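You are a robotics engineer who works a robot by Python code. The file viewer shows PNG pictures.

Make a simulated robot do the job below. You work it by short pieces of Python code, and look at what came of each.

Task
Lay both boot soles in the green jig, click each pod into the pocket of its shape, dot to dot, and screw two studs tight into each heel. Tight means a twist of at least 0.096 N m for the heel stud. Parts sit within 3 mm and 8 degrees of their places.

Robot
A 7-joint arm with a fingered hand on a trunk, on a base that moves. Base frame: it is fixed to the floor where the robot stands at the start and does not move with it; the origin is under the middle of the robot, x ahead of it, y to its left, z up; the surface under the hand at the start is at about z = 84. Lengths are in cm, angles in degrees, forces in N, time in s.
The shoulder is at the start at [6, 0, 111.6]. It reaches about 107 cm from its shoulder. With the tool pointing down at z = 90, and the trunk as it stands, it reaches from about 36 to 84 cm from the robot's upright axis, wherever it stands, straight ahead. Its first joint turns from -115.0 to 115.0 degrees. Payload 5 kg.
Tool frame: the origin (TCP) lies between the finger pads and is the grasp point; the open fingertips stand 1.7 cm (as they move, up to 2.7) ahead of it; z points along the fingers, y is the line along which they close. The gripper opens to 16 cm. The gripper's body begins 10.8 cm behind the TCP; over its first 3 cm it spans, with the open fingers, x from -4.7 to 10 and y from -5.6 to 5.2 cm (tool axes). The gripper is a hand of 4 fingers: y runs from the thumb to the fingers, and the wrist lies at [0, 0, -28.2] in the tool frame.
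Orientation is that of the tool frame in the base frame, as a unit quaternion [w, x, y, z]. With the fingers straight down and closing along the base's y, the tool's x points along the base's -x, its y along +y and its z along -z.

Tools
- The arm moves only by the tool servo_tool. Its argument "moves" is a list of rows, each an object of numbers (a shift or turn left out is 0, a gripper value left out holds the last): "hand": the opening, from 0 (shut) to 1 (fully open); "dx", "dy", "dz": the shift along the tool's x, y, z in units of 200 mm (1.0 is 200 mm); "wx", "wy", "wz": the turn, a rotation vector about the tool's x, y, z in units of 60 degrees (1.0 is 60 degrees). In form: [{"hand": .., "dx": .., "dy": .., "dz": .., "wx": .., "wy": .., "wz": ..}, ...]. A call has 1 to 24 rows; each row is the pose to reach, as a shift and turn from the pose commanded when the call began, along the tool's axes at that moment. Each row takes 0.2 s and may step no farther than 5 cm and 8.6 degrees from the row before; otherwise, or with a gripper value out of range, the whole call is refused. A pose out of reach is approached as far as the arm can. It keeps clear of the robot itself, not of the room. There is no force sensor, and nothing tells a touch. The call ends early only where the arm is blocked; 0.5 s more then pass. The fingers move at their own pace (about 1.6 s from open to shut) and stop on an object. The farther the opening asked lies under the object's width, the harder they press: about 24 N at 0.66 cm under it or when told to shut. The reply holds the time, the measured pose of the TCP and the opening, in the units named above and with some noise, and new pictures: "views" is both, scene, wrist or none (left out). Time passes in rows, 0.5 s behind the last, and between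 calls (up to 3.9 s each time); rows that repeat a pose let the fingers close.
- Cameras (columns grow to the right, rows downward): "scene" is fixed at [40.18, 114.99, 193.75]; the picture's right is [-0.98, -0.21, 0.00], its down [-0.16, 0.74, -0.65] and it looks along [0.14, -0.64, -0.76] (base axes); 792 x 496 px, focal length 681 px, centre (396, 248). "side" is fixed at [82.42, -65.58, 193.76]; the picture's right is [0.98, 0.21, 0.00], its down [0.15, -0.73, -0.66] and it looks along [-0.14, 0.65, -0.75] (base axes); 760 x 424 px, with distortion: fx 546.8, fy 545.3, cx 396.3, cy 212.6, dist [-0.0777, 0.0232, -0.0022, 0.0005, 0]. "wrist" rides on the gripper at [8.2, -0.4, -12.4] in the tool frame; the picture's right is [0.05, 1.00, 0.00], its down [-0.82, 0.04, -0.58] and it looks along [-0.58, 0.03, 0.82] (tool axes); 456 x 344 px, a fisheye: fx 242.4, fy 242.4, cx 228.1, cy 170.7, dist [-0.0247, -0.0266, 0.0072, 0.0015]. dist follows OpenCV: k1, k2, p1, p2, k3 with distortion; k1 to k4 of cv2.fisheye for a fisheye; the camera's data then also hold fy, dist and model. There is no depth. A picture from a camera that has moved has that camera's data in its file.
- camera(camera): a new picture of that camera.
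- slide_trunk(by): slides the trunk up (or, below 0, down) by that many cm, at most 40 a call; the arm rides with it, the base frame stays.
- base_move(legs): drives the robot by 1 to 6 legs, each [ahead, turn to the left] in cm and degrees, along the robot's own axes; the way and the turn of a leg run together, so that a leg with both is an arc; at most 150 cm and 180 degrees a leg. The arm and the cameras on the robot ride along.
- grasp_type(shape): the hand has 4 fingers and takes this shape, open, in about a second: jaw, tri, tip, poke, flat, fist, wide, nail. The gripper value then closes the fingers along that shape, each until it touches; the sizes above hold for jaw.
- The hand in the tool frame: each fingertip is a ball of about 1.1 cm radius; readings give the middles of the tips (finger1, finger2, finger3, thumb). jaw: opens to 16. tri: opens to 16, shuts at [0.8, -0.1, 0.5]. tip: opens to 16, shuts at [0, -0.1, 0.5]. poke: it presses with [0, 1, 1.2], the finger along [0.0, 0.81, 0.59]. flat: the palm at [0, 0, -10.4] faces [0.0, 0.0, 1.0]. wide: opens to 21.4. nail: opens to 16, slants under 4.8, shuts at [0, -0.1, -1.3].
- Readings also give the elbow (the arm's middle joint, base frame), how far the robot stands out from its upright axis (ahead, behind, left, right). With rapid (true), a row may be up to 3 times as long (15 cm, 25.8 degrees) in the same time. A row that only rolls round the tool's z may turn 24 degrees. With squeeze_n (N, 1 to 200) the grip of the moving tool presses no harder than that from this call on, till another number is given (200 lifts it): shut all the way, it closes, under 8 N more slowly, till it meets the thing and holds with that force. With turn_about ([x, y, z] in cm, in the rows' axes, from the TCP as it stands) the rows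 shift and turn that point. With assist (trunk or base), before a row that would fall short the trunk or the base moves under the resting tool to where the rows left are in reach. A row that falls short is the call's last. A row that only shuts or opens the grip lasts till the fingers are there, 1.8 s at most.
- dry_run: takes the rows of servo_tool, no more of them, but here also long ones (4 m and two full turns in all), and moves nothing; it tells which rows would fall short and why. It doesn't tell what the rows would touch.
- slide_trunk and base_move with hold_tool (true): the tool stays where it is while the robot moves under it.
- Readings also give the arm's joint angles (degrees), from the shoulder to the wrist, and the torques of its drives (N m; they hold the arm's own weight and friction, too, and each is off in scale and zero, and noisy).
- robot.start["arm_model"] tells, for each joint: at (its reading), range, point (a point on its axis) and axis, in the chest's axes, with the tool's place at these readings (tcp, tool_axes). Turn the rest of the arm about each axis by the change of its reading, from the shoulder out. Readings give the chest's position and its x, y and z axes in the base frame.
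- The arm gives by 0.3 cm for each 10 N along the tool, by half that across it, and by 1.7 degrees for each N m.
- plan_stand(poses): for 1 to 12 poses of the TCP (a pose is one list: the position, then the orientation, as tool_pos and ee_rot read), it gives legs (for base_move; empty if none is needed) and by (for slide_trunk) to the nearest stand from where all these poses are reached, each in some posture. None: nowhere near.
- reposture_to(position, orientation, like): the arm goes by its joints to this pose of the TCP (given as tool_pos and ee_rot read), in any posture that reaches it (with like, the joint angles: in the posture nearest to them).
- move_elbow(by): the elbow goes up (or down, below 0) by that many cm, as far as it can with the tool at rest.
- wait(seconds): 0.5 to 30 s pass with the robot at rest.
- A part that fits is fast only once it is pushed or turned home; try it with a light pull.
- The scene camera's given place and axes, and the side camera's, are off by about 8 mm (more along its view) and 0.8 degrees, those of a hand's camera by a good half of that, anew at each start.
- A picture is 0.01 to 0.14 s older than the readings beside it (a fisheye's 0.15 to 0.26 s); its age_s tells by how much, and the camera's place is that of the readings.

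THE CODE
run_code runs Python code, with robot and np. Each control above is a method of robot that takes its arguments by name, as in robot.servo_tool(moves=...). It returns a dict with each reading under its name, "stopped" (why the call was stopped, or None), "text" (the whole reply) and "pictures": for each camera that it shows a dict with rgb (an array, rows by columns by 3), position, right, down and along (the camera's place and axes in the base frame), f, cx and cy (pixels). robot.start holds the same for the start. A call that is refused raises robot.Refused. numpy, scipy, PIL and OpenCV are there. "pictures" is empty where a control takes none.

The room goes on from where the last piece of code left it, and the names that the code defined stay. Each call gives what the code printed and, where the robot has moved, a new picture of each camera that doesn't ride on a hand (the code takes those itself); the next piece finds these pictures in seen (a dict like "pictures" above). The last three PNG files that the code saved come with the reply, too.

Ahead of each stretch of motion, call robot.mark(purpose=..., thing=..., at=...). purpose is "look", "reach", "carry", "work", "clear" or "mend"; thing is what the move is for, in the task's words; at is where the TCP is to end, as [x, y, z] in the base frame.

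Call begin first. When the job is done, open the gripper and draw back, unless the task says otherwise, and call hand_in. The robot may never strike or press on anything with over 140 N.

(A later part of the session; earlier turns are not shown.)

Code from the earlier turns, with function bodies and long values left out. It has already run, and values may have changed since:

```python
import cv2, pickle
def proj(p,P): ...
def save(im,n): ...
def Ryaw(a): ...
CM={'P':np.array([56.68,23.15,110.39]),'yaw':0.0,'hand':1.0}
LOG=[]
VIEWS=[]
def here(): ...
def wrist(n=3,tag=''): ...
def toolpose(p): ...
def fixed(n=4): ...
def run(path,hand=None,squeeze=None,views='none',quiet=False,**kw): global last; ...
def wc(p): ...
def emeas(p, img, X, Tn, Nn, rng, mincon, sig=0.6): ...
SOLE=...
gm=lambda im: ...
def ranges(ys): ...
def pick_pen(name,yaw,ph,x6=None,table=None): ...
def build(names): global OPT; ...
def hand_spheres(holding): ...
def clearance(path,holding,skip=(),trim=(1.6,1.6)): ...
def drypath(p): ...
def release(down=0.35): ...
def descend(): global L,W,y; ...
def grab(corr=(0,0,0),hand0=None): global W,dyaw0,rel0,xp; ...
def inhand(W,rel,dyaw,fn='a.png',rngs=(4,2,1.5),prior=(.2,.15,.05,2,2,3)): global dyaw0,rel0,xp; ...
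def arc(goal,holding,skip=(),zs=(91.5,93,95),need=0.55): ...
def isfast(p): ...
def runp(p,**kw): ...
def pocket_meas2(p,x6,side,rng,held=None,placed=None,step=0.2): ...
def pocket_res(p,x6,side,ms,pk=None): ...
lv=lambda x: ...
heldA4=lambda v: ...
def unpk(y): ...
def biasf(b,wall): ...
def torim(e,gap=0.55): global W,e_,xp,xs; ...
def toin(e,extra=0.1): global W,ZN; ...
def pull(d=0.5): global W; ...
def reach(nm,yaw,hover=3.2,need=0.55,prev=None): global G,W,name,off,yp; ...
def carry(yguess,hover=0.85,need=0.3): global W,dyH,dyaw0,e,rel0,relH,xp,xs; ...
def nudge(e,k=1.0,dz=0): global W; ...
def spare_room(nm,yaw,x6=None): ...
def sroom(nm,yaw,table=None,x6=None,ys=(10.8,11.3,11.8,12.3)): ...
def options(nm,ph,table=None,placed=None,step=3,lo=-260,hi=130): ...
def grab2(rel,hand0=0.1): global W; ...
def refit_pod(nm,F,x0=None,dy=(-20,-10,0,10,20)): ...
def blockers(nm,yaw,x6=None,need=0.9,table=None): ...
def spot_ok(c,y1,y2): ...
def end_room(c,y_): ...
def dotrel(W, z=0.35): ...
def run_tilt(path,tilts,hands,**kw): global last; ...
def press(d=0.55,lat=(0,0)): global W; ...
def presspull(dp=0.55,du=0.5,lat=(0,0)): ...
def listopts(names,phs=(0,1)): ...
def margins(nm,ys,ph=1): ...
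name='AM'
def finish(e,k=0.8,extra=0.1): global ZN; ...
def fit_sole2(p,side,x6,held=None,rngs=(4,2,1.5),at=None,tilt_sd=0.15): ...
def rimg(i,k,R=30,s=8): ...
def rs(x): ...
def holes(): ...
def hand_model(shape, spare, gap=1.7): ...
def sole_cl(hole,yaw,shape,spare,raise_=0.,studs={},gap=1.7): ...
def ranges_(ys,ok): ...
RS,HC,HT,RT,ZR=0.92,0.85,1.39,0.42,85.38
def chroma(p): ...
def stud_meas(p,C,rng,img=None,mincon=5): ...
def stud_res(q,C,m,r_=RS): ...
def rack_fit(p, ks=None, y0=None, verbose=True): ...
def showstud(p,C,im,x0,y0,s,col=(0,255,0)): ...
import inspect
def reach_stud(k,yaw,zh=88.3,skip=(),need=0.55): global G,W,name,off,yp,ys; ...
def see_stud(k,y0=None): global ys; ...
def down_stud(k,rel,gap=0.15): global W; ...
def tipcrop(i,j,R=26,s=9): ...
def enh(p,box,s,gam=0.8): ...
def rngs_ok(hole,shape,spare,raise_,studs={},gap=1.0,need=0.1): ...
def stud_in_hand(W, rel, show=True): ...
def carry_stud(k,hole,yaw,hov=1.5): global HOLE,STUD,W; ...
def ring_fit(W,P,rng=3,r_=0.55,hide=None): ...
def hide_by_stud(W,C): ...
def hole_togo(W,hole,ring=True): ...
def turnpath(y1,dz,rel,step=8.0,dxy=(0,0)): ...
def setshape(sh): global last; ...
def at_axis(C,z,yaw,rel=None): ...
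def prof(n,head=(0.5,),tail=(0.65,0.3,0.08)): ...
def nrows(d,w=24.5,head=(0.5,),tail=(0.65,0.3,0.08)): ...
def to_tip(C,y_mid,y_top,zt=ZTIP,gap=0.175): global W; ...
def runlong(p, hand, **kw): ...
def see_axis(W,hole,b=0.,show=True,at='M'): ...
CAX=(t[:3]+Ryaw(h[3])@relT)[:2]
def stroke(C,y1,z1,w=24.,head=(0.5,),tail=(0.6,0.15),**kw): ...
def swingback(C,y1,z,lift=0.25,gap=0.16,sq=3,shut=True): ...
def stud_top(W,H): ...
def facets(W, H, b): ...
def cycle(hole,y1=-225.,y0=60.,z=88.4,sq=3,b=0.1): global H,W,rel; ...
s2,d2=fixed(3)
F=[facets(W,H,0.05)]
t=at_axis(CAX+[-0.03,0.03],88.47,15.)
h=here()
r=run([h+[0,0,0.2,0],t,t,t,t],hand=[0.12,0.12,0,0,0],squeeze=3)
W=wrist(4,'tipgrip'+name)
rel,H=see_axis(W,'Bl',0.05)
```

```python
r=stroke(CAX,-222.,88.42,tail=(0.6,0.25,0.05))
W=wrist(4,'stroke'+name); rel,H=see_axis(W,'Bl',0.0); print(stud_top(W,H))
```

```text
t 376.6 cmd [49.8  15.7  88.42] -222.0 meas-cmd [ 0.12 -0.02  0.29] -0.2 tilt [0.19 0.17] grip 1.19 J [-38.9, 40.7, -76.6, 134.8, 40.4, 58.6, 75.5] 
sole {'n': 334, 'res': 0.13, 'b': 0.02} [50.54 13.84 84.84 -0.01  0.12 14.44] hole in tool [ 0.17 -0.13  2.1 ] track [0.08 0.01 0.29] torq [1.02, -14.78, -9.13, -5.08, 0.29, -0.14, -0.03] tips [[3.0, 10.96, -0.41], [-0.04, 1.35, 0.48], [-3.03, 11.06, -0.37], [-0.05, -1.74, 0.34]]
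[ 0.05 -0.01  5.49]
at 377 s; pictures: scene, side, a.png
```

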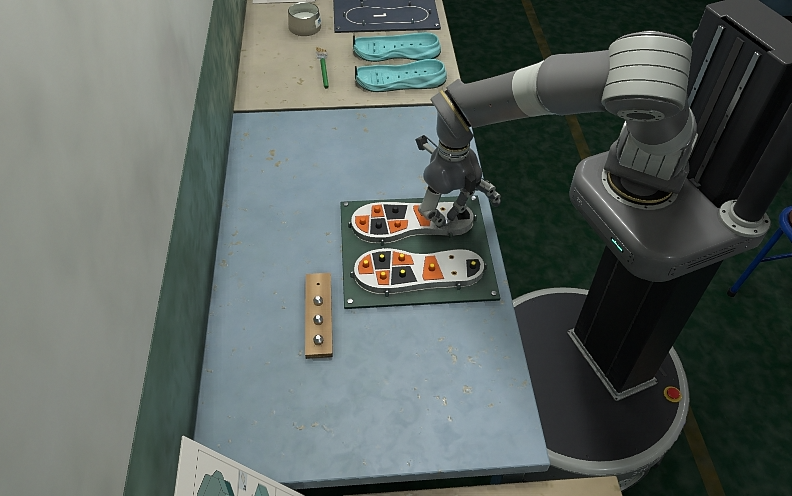

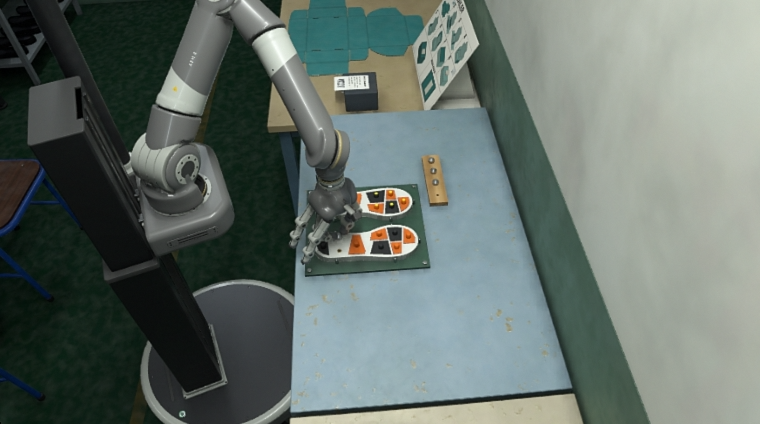

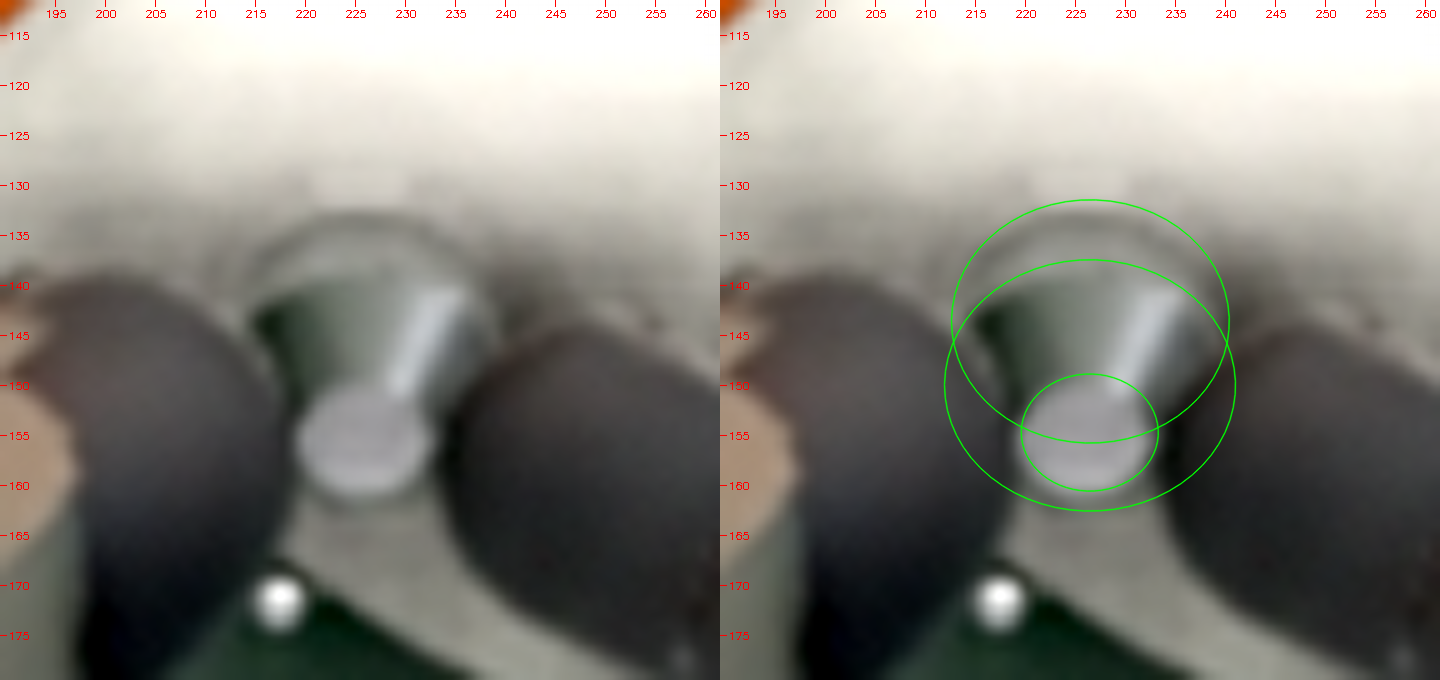

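```python
print(rngs_ok('Bl','nail','up',0.45,{},2.0),rngs_ok('Bl','nail','down',0.45,{},1.0))
relN=np.array([0.02,-0.13,0])
def to_nail(C,y_mid,y1,z1,gap=0.12):
    global W
    robot.mark(purpose='reach',thing='heel stud',at=[C[0],C[1],z1])
    h=here(); y0=h[3]
    rows=[h,at_axis(C,h[2]+1.2,y0+(y_mid-y0)*0.1),at_axis(C,90.9,y0+(y_mid-y0)*0.55),at_axis(C,91.3,y_mid)]
    runp(np.array(rows),hand=0.16,quiet=True)
    setshape('nail')
    zz=[91.3,91.25,91.2,91.1,91.0,90.9,90.7,90.3,89.4,88.4,z1+0.6,z1+0.15,z1]; f=np.r_[prof(9,(0.5,),(0.6,0.2)),1,1,1,1]
    p=np.array([at_axis(C,z,y_mid+(y1-y_mid)*a,relN) for z,a in zip(zz,f)])
    r=runp(p,hand=gap); W=wrist(4,'nail'+name); return r
r=to_nail(CAX+[-0.02,0.03],-190.,-144.,86.98); rel,H=see_axis(W,'Bl',0.03); print(stud_top(W,H))
```

```text
[(-243, -231), (-201, -117), (-96, -90), (-84, -63), (-57, -54), (-9, 3), (30, 39), (57, 60)] [(-243, -228), (-204, -138)]
t 379.6 cmd [49.83 15.7  91.3 ] -190.0 meas-cmd [0.21 0.21 0.18] 0.02 tilt [ 0.11 -0.01] grip 15.95 J [-40.0, 30.5, -76.0, 134.0, 28.5, 54.2, 55.4] 
t 382.7 cmd [49.93 15.69 86.98] -144.0 meas-cmd [ 0.06 -0.    0.22] -0.11 tilt [0. 0.] grip 2.15 J [-23.4, 26.2, -55.5, 134.9, 27.8, 41.7, 17.4] 
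sole {'n': 242, 'res': 0.14, 'b': 0.04} [50.58 14.01 84.83  0.02 -0.05 16.66] hole in tool [ 0.13 -0.03  0.51] track [0.02 0.04 0.17] torq [1.36, -14.99, -4.11, -6.91, 0.26, 0.05, 0.09] tips [[2.99, 12.25, -1.3], [0.06, 1.83, -1.16], [-3.08, 12.28, -1.39], [0.07, -2.4, -1.4]]
[ 0.02 -0.    4.11]
at 383 s; pictures: scene, side, a.png
```

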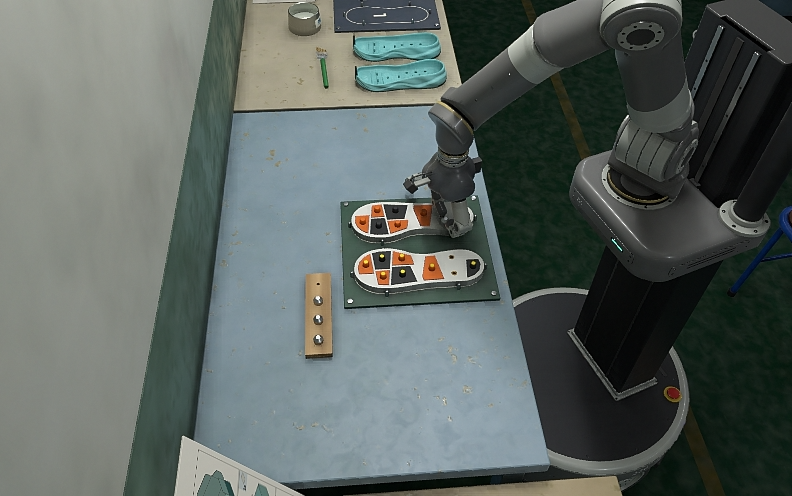

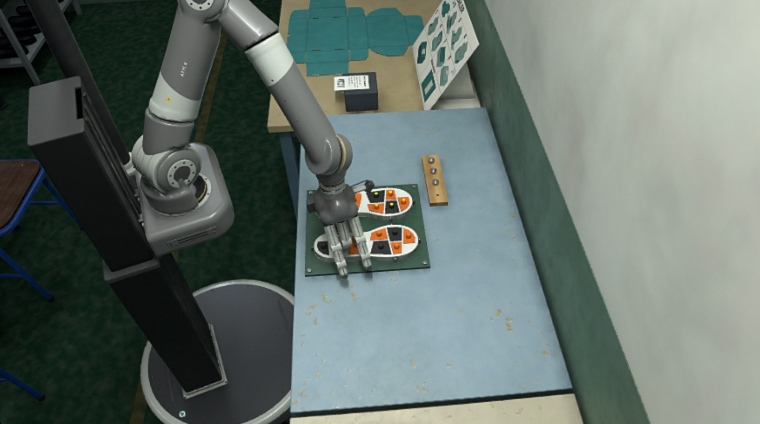

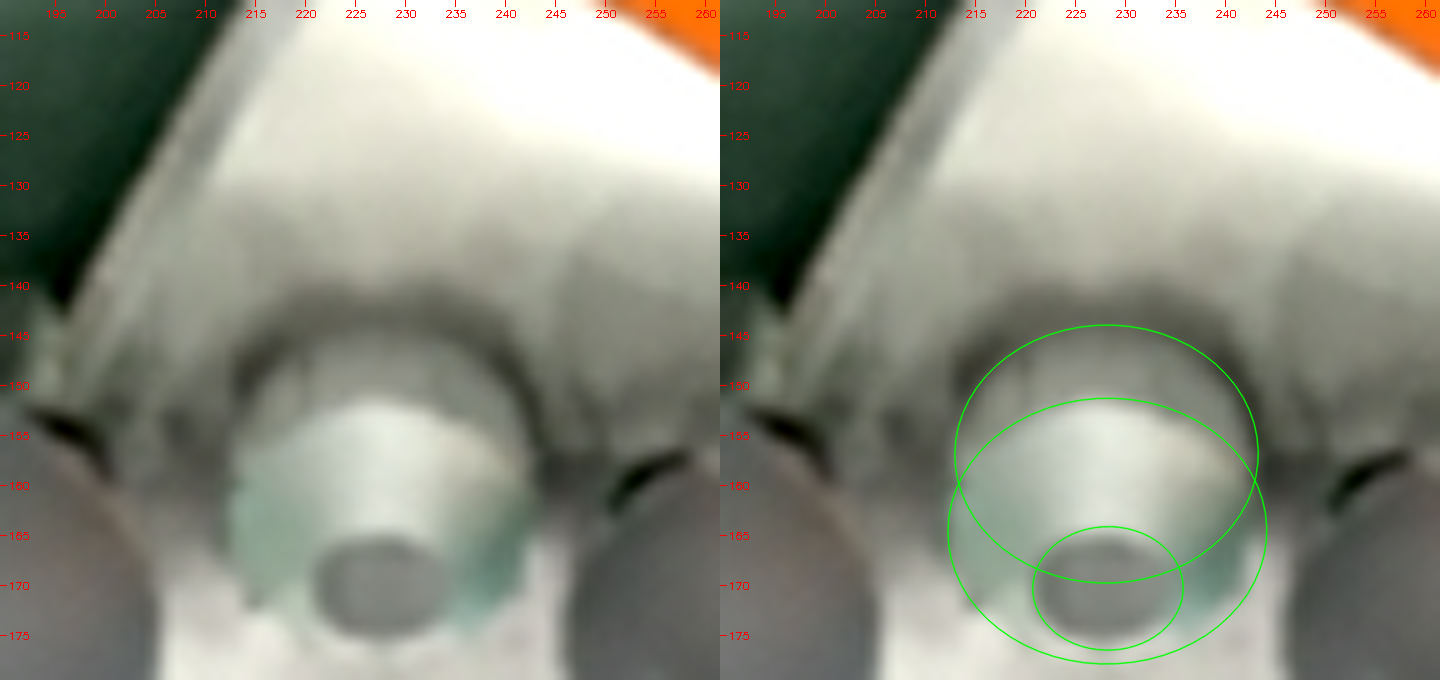

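```python
robot.mark(purpose='work',thing='heel stud',at=list(CM['P']))
h=here(); t=h+np.r_[Ryaw(h[3])@[0.08,0.06,0.08],0]
r=run([t]*7,hand=[0.12,0,0,0,0,0,0],squeeze=12); W=wrist(4,'nailgrip'+name); rel,H=see_axis(W,'Bl',0.02); Wt0=W
```

```text
t 385.2 cmd [50.03 15.69 86.9 ] -144.0 meas-cmd [0.03 0.02 0.12] -0.11 tilt [0. 0.] grip 0.83 J [-23.0, 26.5, -55.2, 134.7, 28.0, 41.7, 17.1] 
sole {'n': 241, 'res': 0.13, 'b': 0.04} [50.49 13.82 84.66  0.04  0.02 16.54] hole in tool [ 0.07 -0.2   0.44] track [ 0.   -0.08  0.08] torq [0.92, -15.05, -4.0, -6.29, 0.18, 0.09, 0.07] tips [[2.89, 10.24, 0.09], [-0.07, 1.37, -1.13], [-3.0, 9.82, 0.3], [0.0, -1.9, -1.41]]
at 385 s; pictures: scene, side, a.png
```

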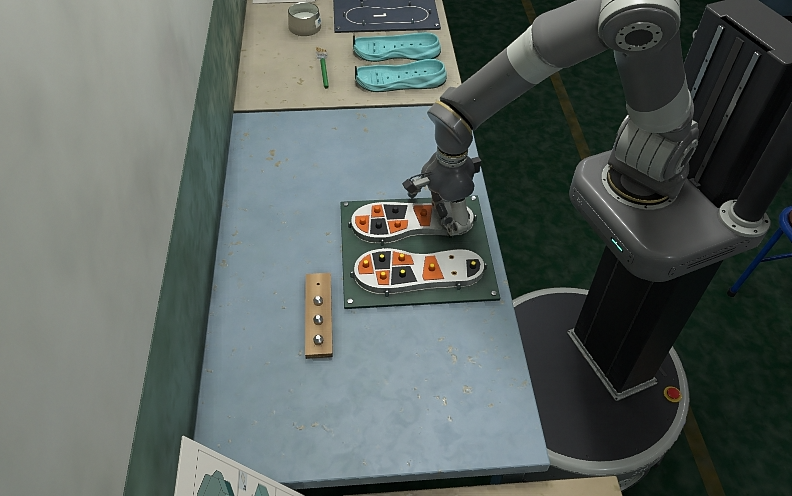

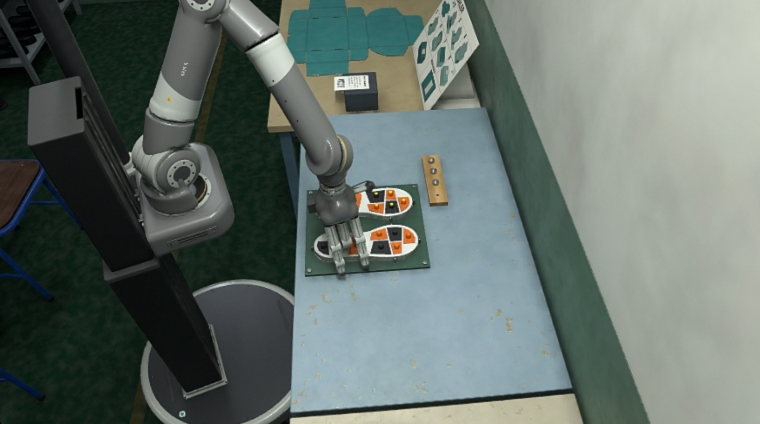

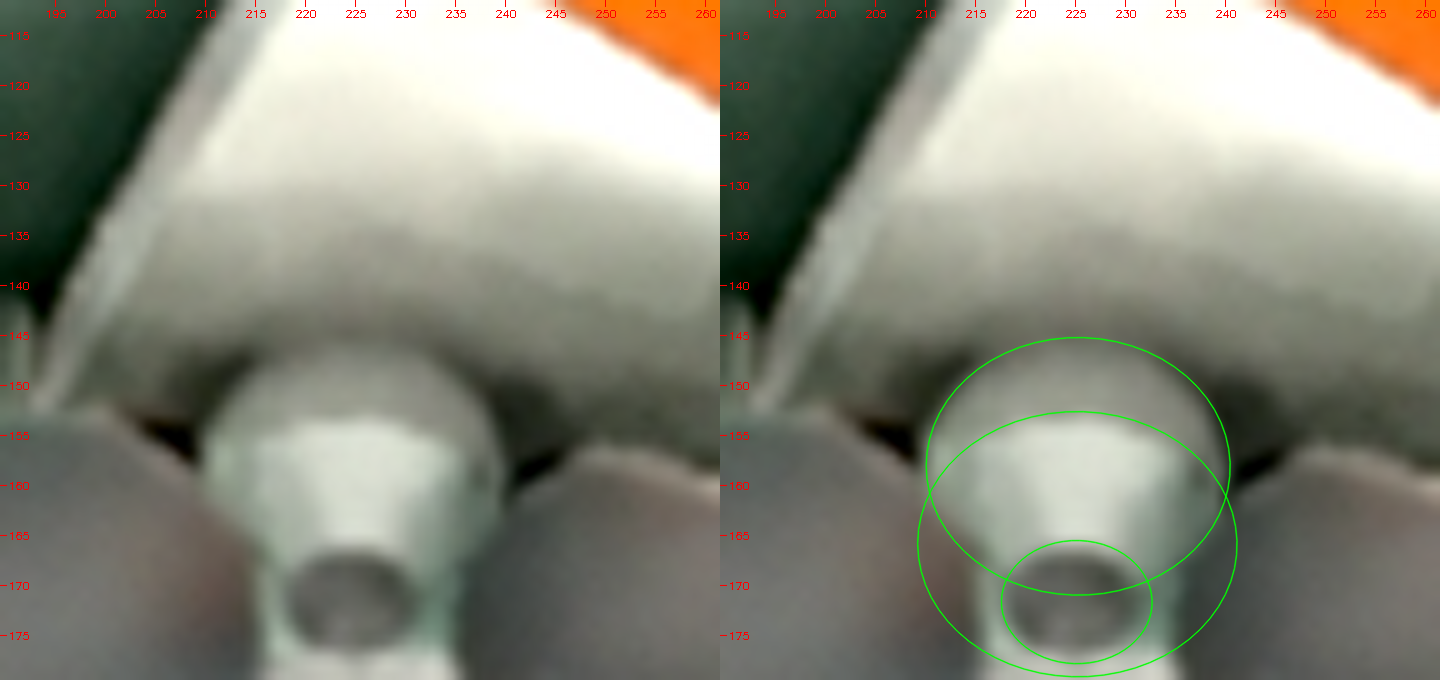

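```python
relN=np.array([0.04,-0.16,0]); ims=[enh(W,(195,135,260,190),7)]
def twist(dy,n=3):
    global W
    r=run(turnpath(CM['yaw']+dy,0,relN,step=abs(dy)/n+1e-6),quiet=True); W=wrist(3,'tw'+name)
    print('yaw',CM['yaw'],'J7 torque',r['joint torques'][6],r['joint torques'],'grip',r['grip_width'],r['fingertips'],(np.array(r['tool_pos'])-CM['P']).round(2)); ims.append(enh(W,(195,135,260,190),7)); return r
for i in range(3):
    r=twist(-18)
    if r['joint torques'][6]>0.5 or min(r['fingertips'][0][1],r['fingertips'][2][1])<8.3: break
rel,H=see_axis(W,'Bl',0.0); print(stud_top(W,H)); save(np.hstack(ims),'b.png')
```

```text
yaw -162.0 J7 torque 0.16 [1.4, -14.5, -5.79, -5.93, 0.18, -0.33, 0.16] grip 0.84 [[2.99, 9.52, 0.47], [-0.07, 1.37, -1.13], [-3.04, 9.58, 0.42], [0.01, -1.9, -1.29]] [-0.01  0.04  0.09]
yaw -180.0 J7 torque 0.3 [1.13, -14.23, -5.79, -4.88, 0.2, 0.11, 0.3] grip 0.83 [[2.99, 9.52, 0.47], [-0.07, 1.37, -1.13], [-3.04, 9.58, 0.42], [0.01, -1.9, -1.29]] [-0.08  0.01  0.1 ]
yaw -198.0 J7 torque 0.18 [0.57, -14.98, -7.11, -4.35, 0.28, 0.15, 0.18] grip 0.8 [[2.99, 9.52, 0.47], [-0.07, 1.37, -1.13], [-3.04, 9.58, 0.42], [0.01, -1.9, -1.29]] [-0.04 -0.03  0.09]
sole {'n': 164, 'res': 0.14, 'b': 0.01} [50.18 13.92 84.82  0.01  0.75 13.43] hole in tool [-0.03 -0.19  0.45] track [-0.09 -0.04  0.13] torq [0.57, -14.98, -7.11, -4.35, 0.28, 0.15, 0.18] tips [[2.99, 9.52, 0.47], [-0.07, 1.37, -1.13], [-3.04, 9.58, 0.42], [0.01, -1.9, -1.29]]
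[ 0.11 -0.07  3.54]
at 388 s; pictures: scene, side, a.png, b.png
```

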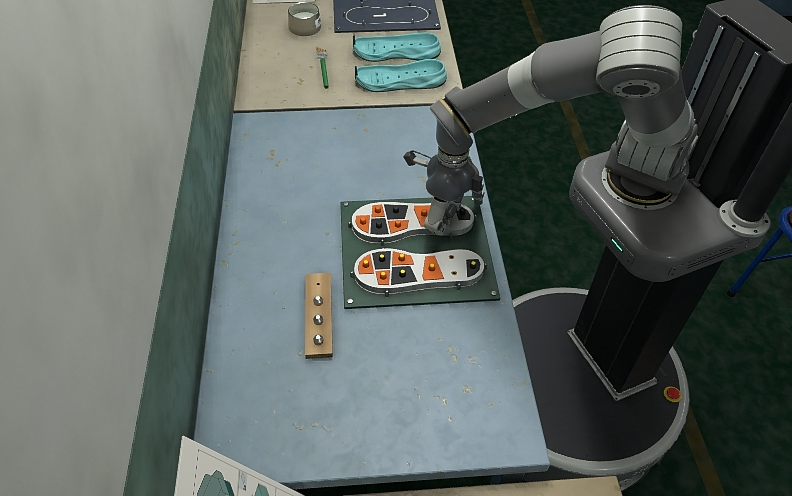

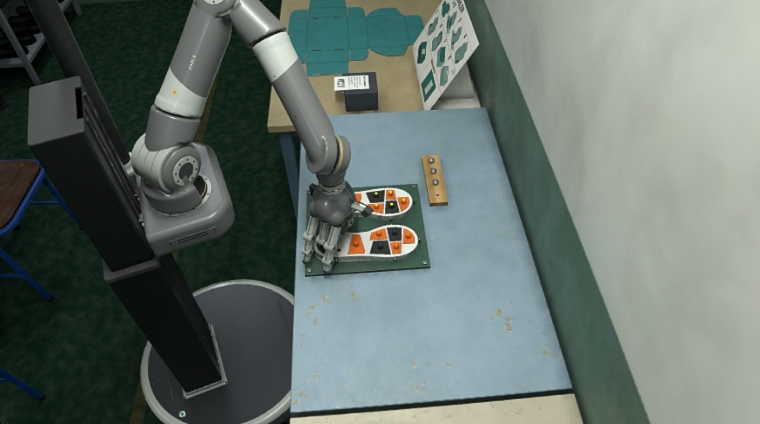

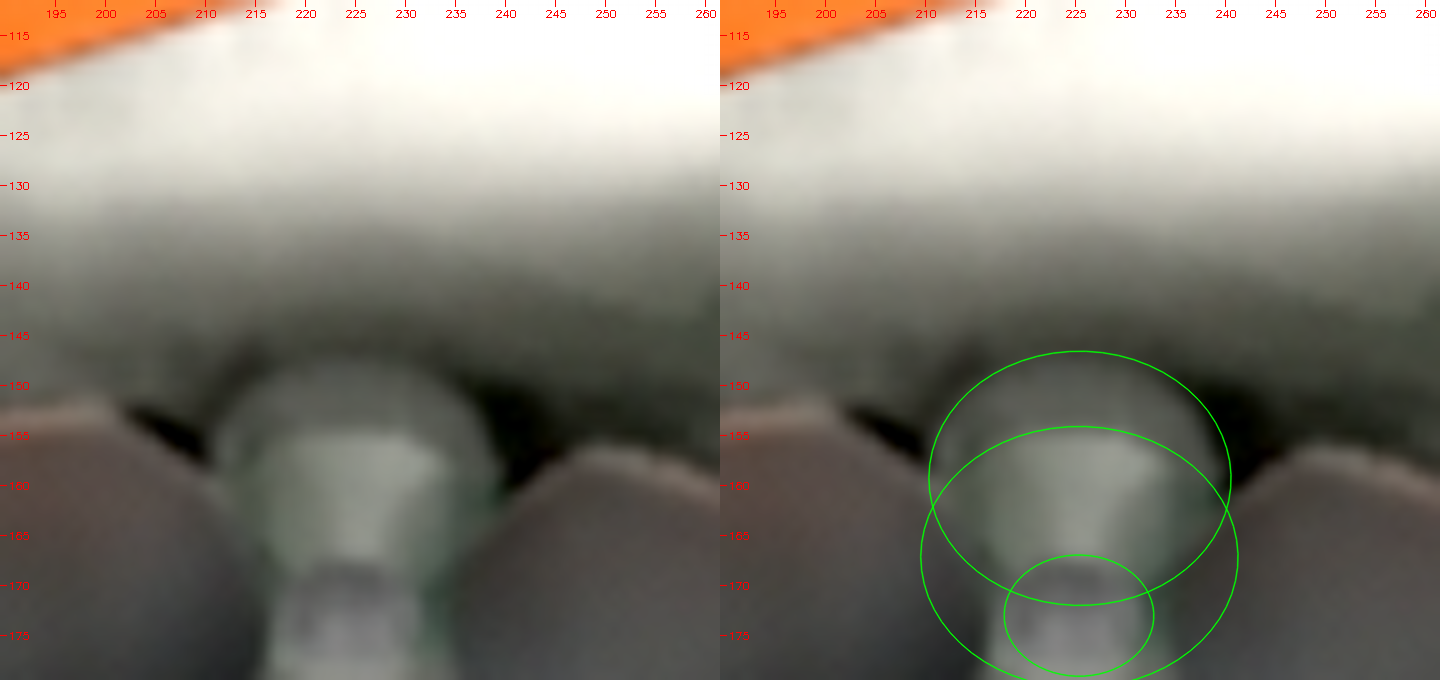

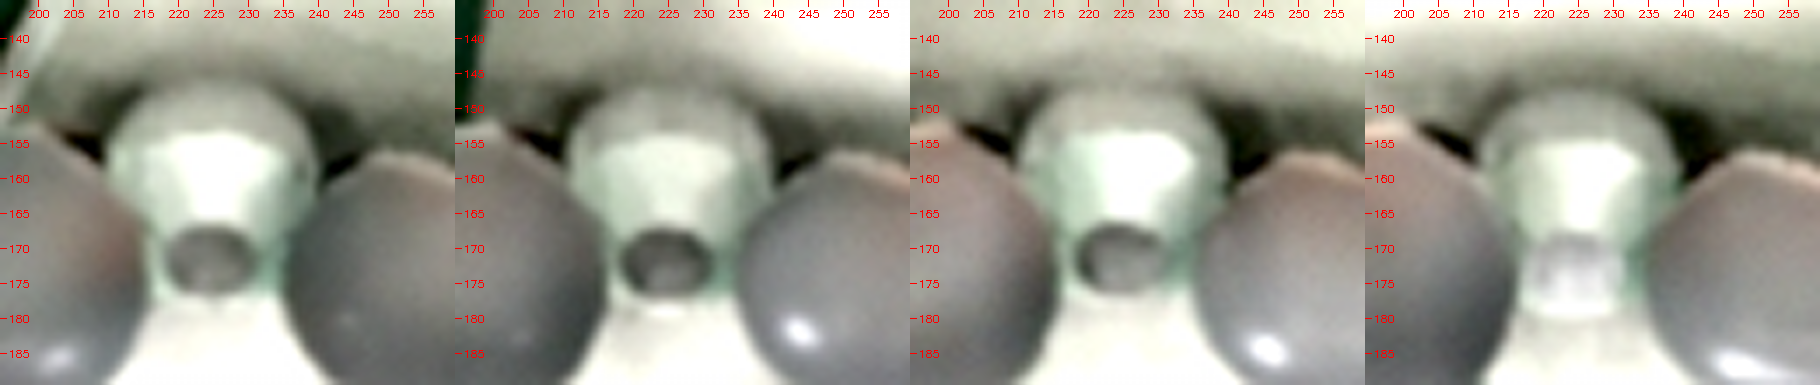

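```python
o=[]
for i in range(5):
    r=robot.wait(seconds=0.5); o.append(r['joint torques'][6]); print(r['time'],r['joint torques'],r['grip_width'],r['joint angles'][6])
print(np.mean(o))
free=[r_['joint torques'][6] for P_,y_,r_ in LOG[:170]]; print(np.mean(free),np.std(free),len(free))
print([(round(y_),r_['joint torques'][6]) for P_,y_,r_ in LOG[168:]])
```

```text
388.9 [1.47, -14.72, -6.42, -5.18, 0.26, 0.23, 0.21] 0.8 56.4
389.4 [1.16, -14.78, -7.35, -4.79, 0.13, 0.28, 0.12] 0.8 56.4
389.9 [1.49, -14.74, -6.7, -4.73, 0.16, 0.26, 0.24] 0.8 56.4
390.4 [0.51, -14.77, -7.08, -4.49, 0.26, 0.32, 0.22] 0.8 56.4
390.9 [0.61, -14.31, -6.32, -4.83, 0.23, 0.37, 0.28] 0.8 56.4
0.21399999999999997
0.0965294117647059 0.0513724779224175 170
[(-125, 0.21), (-125, 0.17), (-125, 0.11), (-125, 0.08), (-125, 0.05), (-125, 0.07), (-125, 0.08), (-141, 0.12), (-141, 0.11), (-141, 0.01), (-141, -0.02), (-141, 0.1), (-239, 0.04), (-180, 0.2), (-180, 0.2), (60, 0.07), (60, 0.11), (-42, 0.08), (-235, 0.15), (60, 0.14), (-235, 0.13), (60, 0.15), (-280, 0.22), (60, 0.12), (-225, 0.1), (60, 0.08), (-225, 0.06), (60, 0.16), (60, 0.06), (15, 0.11), (15, 0.05), (-222, -0.03), (-190, 0.08), (-190, 0.14), (-144, 0.09), (-144, 0.07), (-162, 0.16), (-180, 0.3), (-198, 0.18)]
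at 391 s; pictures: scene, side
```

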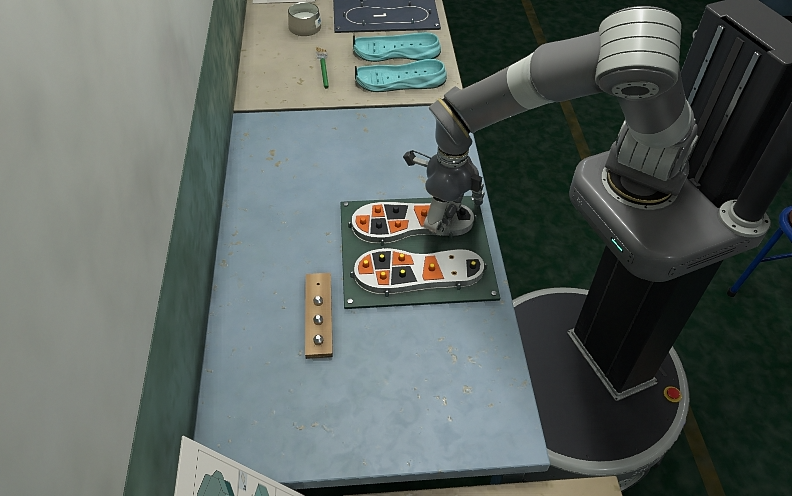

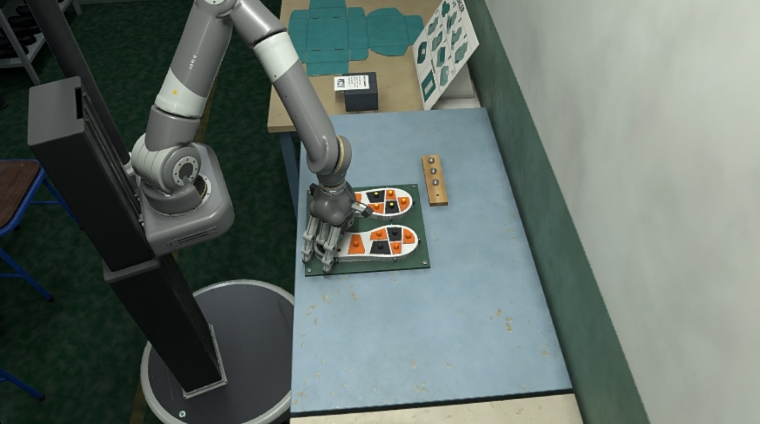

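```python
srcm=inspect.getsource(hand_model).replace("'down':(10.0,0.22)","'down':(10.0,0.22),'full':(9.45,0.47),'deep':(8.0,1.0)"); exec(srcm)
print(rngs_ok('Bl','nail','full',0.45,{},0.9),rngs_ok('Bl','nail','deep',0.45,{},0.9))
h=here(); Cn=(h[:3]+Ryaw(h[3])@relN)[:2]; print(Cn)
p=[h]+[at_axis(Cn,h[2],y,relN) for y in (-194,-182,-168,-157,-152)]; p+=[p[-1]]*8
r=runp(np.array(p),hand=[0.115]*6+[0]*8,squeeze=20); W=wrist(4,'nailgrip'+name); rel,H=see_axis(W,'Bl',0.0)
```

```text
[(-243, -228), (-204, -144)] [(-204, -201), (-171, -165)]
[49.97 15.84]
t 395.2 cmd [50.01 15.68 86.9 ] -152.0 meas-cmd [0.09 0.11 0.09] -0.23 tilt [-0.11 -0.03] grip 0.95 J [-24.7, 27.8, -57.2, 134.6, 29.8, 42.8, 23.1] 
sole {'n': 189, 'res': 0.13, 'b': 0.02} [50.49 13.98 84.73  0.07  0.02 16.56] hole in tool [-0.07 -0.18  0.39] track [0.08 0.06 0.06] torq [1.65, -14.22, -5.21, -6.28, 0.12, -0.01, 0.11] tips [[3.07, 10.58, -0.12], [0.01, 1.48, -1.16], [-3.02, 10.49, -0.09], [0.05, -1.87, -1.43]]
at 395 s; pictures: scene, side, a.png
```

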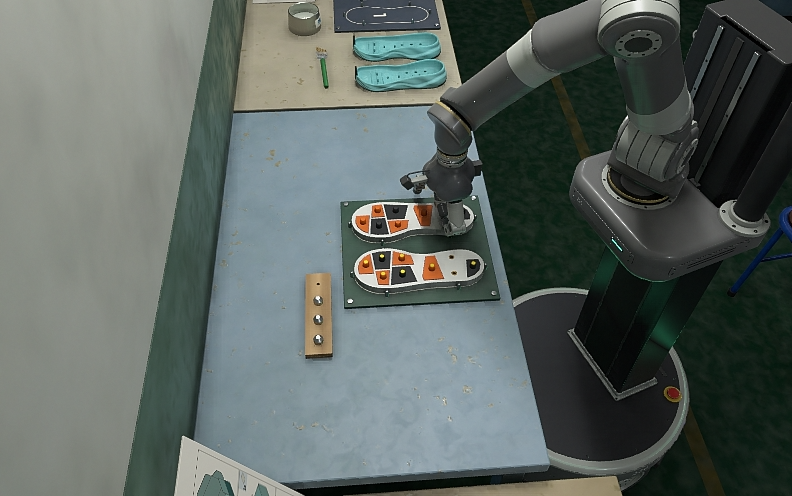

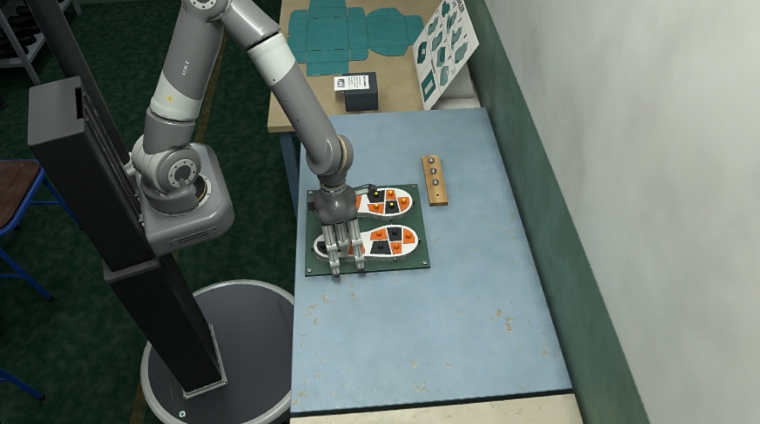

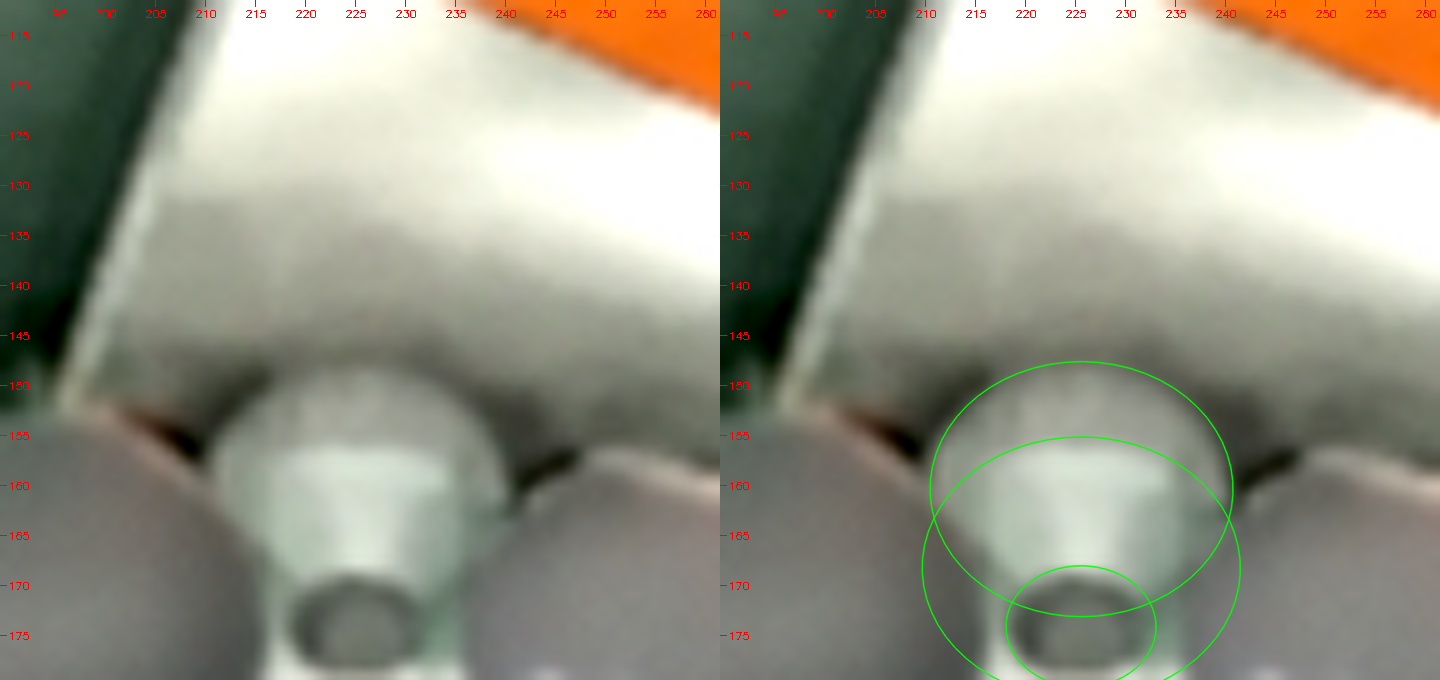

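```python
for i in range(2):
    r=robot.wait(seconds=0.8); print(r['time'],r['joint torques'],r['grip_width'],r['fingertips'],r['tool_pos'])
```

```text
396.0 [1.1, -14.98, -5.38, -5.41, 0.14, -0.18, 0.08] 0.85 [[2.95, 9.86, 0.3], [0.01, 1.48, -1.16], [-2.94, 9.67, 0.28], [0.05, -1.87, -1.43]] [50.1, 15.79, 87.0]
396.8 [1.21, -14.55, -5.02, -5.28, 0.06, -0.14, 0.02] 0.85 [[2.96, 9.54, 0.46], [0.01, 1.48, -1.16], [-2.94, 9.46, 0.5], [0.05, -1.87, -1.43]] [50.11, 15.79, 87.0]
at 397 s; pictures: scene, side
```

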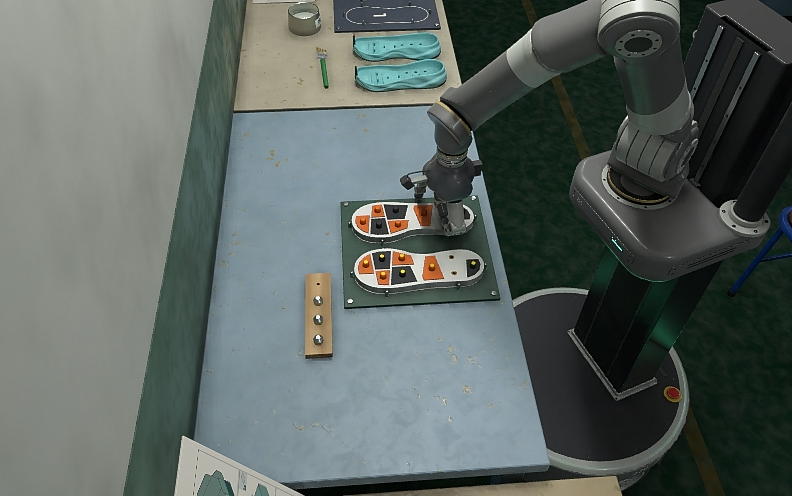

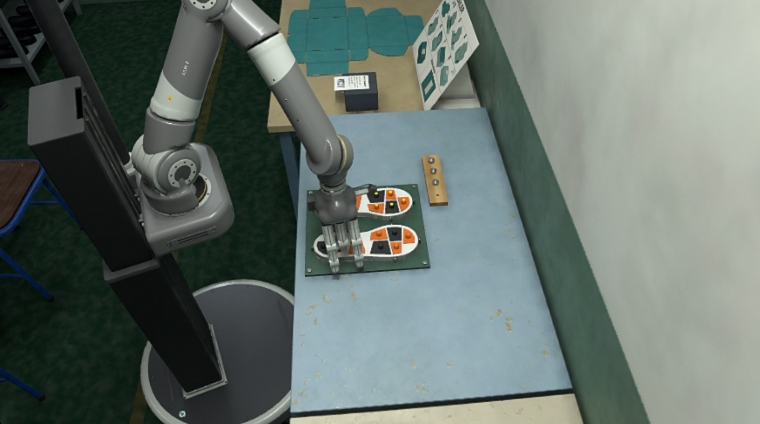

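```python
ims=[]; relN=np.array([-0.02,-0.17,0]); TQ=[]
r=twist(-42,n=6); TQ.append(r['joint torques'][6])
for i in range(7):
    r=robot.wait(seconds=0.5); TQ.append(r['joint torques'][6])
print(TQ,np.mean(TQ)-0.097,r['grip_width'],r['fingertips'],r['joint torques'])
W=wrist(4,'tight'+name); rel,H=see_axis(W,'Bl',0.0); print(stud_top(W,H))
```

```text
yaw -194.0 J7 torque 0.29 [1.02, -14.93, -7.02, -4.18, 0.19, -0.02, 0.29] grip 0.75 [[2.96, 9.54, 0.46], [0.02, 1.33, -1.14], [-2.94, 9.46, 0.5], [-0.09, -1.91, -1.4]] [0.16 0.08 0.16]
[0.29, 0.2, 0.16, 0.21, 0.2, 0.25, 0.23, 0.2] 0.12050000000000002 0.75 [[2.96, 9.54, 0.46], [0.02, 1.33, -1.14], [-2.94, 9.46, 0.5], [-0.09, -1.91, -1.4]] [1.35, -14.59, -6.44, -3.81, 0.09, 0.29, 0.2]
sole {'n': 165, 'res': 0.13, 'b': -0.02} [50.37 13.95 84.9  -0.02  0.26 16.08] hole in tool [-0.12 -0.18  0.44] track [0.07 0.04 0.18] torq [1.02, -14.93, -7.02, -4.18, 0.19, -0.02, 0.29] tips [[2.96, 9.54, 0.46], [0.02, 1.33, -1.14], [-2.94, 9.46, 0.5], [-0.09, -1.91, -1.4]]
[ 0.12 -0.07  3.53]
at 402 s; pictures: scene, side, a.png
```

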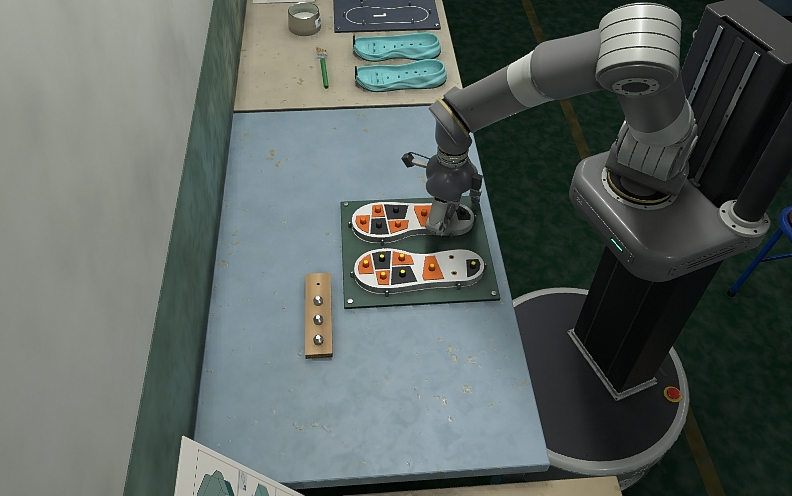

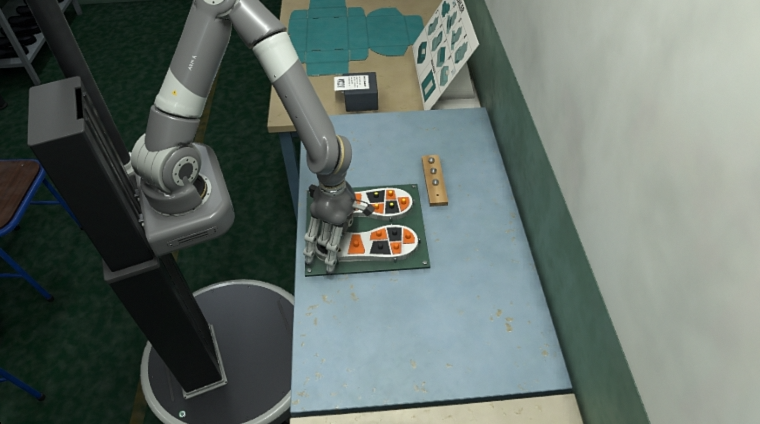

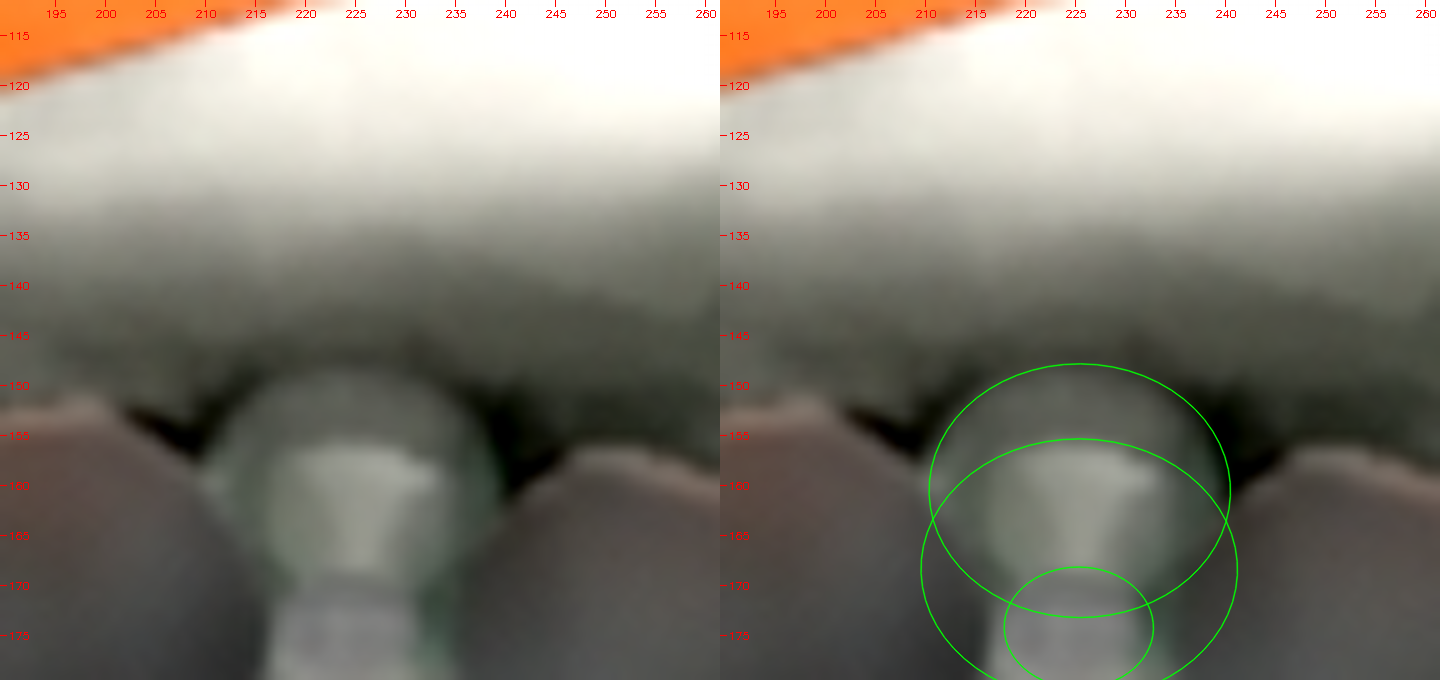

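```python
for ra in (0.45,0.3,0.2):
    print(ra,[(y,round(float(sole_cl('Bl',y,'nail','full',ra,{},1.1)[0]),2),sole_cl('Bl',y,'nail','full',ra,{},1.1)[1]) for y in (-194,-198,-202,-206)])
def poly_phase(W,relc):
    P,R=toolpose(W); q=wc(W); C=P+R@relc; an=np.radians(np.arange(-48,48.1,2)); D=np.c_[np.cos(an),np.sin(an),0*an]@R.T; T=np.c_[-np.sin(an),np.cos(an),0*an]@R.T
    X=C+[0,0,HC]+0.88*D; g=W['rgb'].astype(np.float32).mean(2); u,n,ok,sc,st=emeas(q,g,X,T,-D,2.0,0.5,sig=0.5)
    d=-np.sum((u-proj(q,X))*n,1)/sc; A=np.c_[np.ones_like(an),np.cos(an),np.sin(an),np.cos(12*an),np.sin(12*an)][ok]; c=np.linalg.lstsq(A,d[ok],rcond=None)[0]
    return round(np.degrees(np.arctan2(c[4],c[3]))/12,1),round(np.hypot(c[3],c[4]),3),round(np.std(d[ok]-A@c),3),int(ok.sum())
for p_ in VIEWS[155:]:
    if p_['read']['shape']=='nail' and p_['tag'][:4] in('hovS','rimS','rim2','inS0','in2S','nail','twS0','tigh'):
        ph=poly_phase(p_,np.array([0.03,-0.15,0.45])); print(p_['tag'],p_['cmd'][3],ph,'world',round((p_['cmd'][3]-ph[0])%30,1))
```

```text
0.45 [(-194, 0.54, 'BH'), (-198, 0.34, 'BH'), (-202, 0.16, 'BH'), (-206, 0.04, 'BH')]
0.3 [(-194, 0.45, 'BH'), (-198, 0.23, 'BH'), (-202, 0.05, 'BH'), (-206, -0.1, 'BH')]
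0.2 [(-194, 0.4, 'BH'), (-198, 0.17, 'BH'), (-202, -0.03, 'BH'), (-206, -0.18, 'BH')]
hovS0 -141.0 (np.float64(3.1), np.float64(0.035), np.float64(0.037), 49) world 5.9
rimS0 -141.0 (np.float64(1.2), np.float64(0.008), np.float64(0.017), 49) world 7.8
rim2S0 -141.0 (np.float64(3.6), np.float64(0.005), np.float64(0.015), 48) world 5.4
inS0 -141.0 (np.float64(7.4), np.float64(0.002), np.float64(0.012), 49) world 1.6
in2S0 -141.0 (np.float64(2.3), np.float64(0.017), np.float64(0.018), 49) world 6.7
nailS0 -144.0 (np.float64(10.6), np.float64(0.028), np.float64(0.004), 20) world 25.4
nailgripS0 -144.0 (np.float64(-0.3), np.float64(0.015), np.float64(0.032), 49) world 6.3
twS0 -162.0 (np.float64(-6.2), np.float64(0.014), np.float64(0.012), 44) world 24.2
twS0 -180.0 (np.float64(-2.4), np.float64(0.018), np.float64(0.035), 46) world 2.4
twS0 -198.0 (np.float64(-1.1), np.float64(0.006), np.float64(0.012), 44) world 13.1
nailgripS0 -152.0 (np.float64(-5.2), np.float64(0.015), np.float64(0.019), 46) world 3.2
twS0 -194.0 (np.float64(-11.3), np.float64(0.019), np.float64(0.031), 44) world 27.3
tightS0 -194.0 (np.float64(-6.7), np.float64(0.013), np.float64(0.032), 47) world 22.7
at 402 s; pictures: none, as the robot has not moved
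```

```python
h=here(); p=[h-[0,0,d,0] for d in (0.15,0.3,0.42)]; Cn=(h[:3]+Ryaw(h[3])@relN)[:2]; p+=[at_axis(Cn,h[2]-0.42,y,relN) for y in (-197,-199.5)]
r=run(np.array(p)); TQ=[r['joint torques'][6]]; print(r['joint torques'],r['fingertips'])
for i in range(9):
    r=robot.wait(seconds=0.5); TQ.append(r['joint torques'][6])
print(TQ,np.mean(TQ)-0.097,r['grip_width'],r['fingertips'],r['joint torques'])
W=wrist(4,'tight'+name); rel,H=see_axis(W,'Bl',0.0)
```

```text
t 403.5 cmd [49.87 15.66 86.48] -199.5 meas-cmd [0.14 0.03 0.49] 0.05 tilt [ 0.11 -0.02] grip 0.93 J [-33.5, 36.7, -68.7, 135.1, 40.2, 51.0, 57.2] 
[1.22, -11.83, -4.74, -3.18, 0.03, 0.11, 0.25] [[2.96, 9.54, 0.46], [-0.01, 1.35, -1.14], [-2.94, 9.46, 0.5], [0.07, -1.93, -1.38]]
[0.25, 0.13, 0.17, 0.21, 0.19, 0.2, 0.23, 0.16, 0.18, 0.19] 0.094 0.93 [[2.96, 9.54, 0.46], [-0.01, 1.35, -1.14], [-2.94, 9.46, 0.5], [0.07, -1.93, -1.38]] [1.14, -13.49, -5.18, -2.8, 0.04, 0.07, 0.19]
sole {'n': 185, 'res': 0.15, 'b': -0.0} [50.44 14.01 84.79 -0.01  0.17 15.96] hole in tool [-0.13 -0.21  0.34] track [ 0.07 -0.01  0.44] torq [1.22, -11.83, -4.74, -3.18, 0.03, 0.11, 0.25] tips [[2.96, 9.54, 0.46], [-0.01, 1.35, -1.14], [-2.94, 9.46, 0.5], [0.07, -1.93, -1.38]]
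at 408 s; pictures: scene, side, a.png
```

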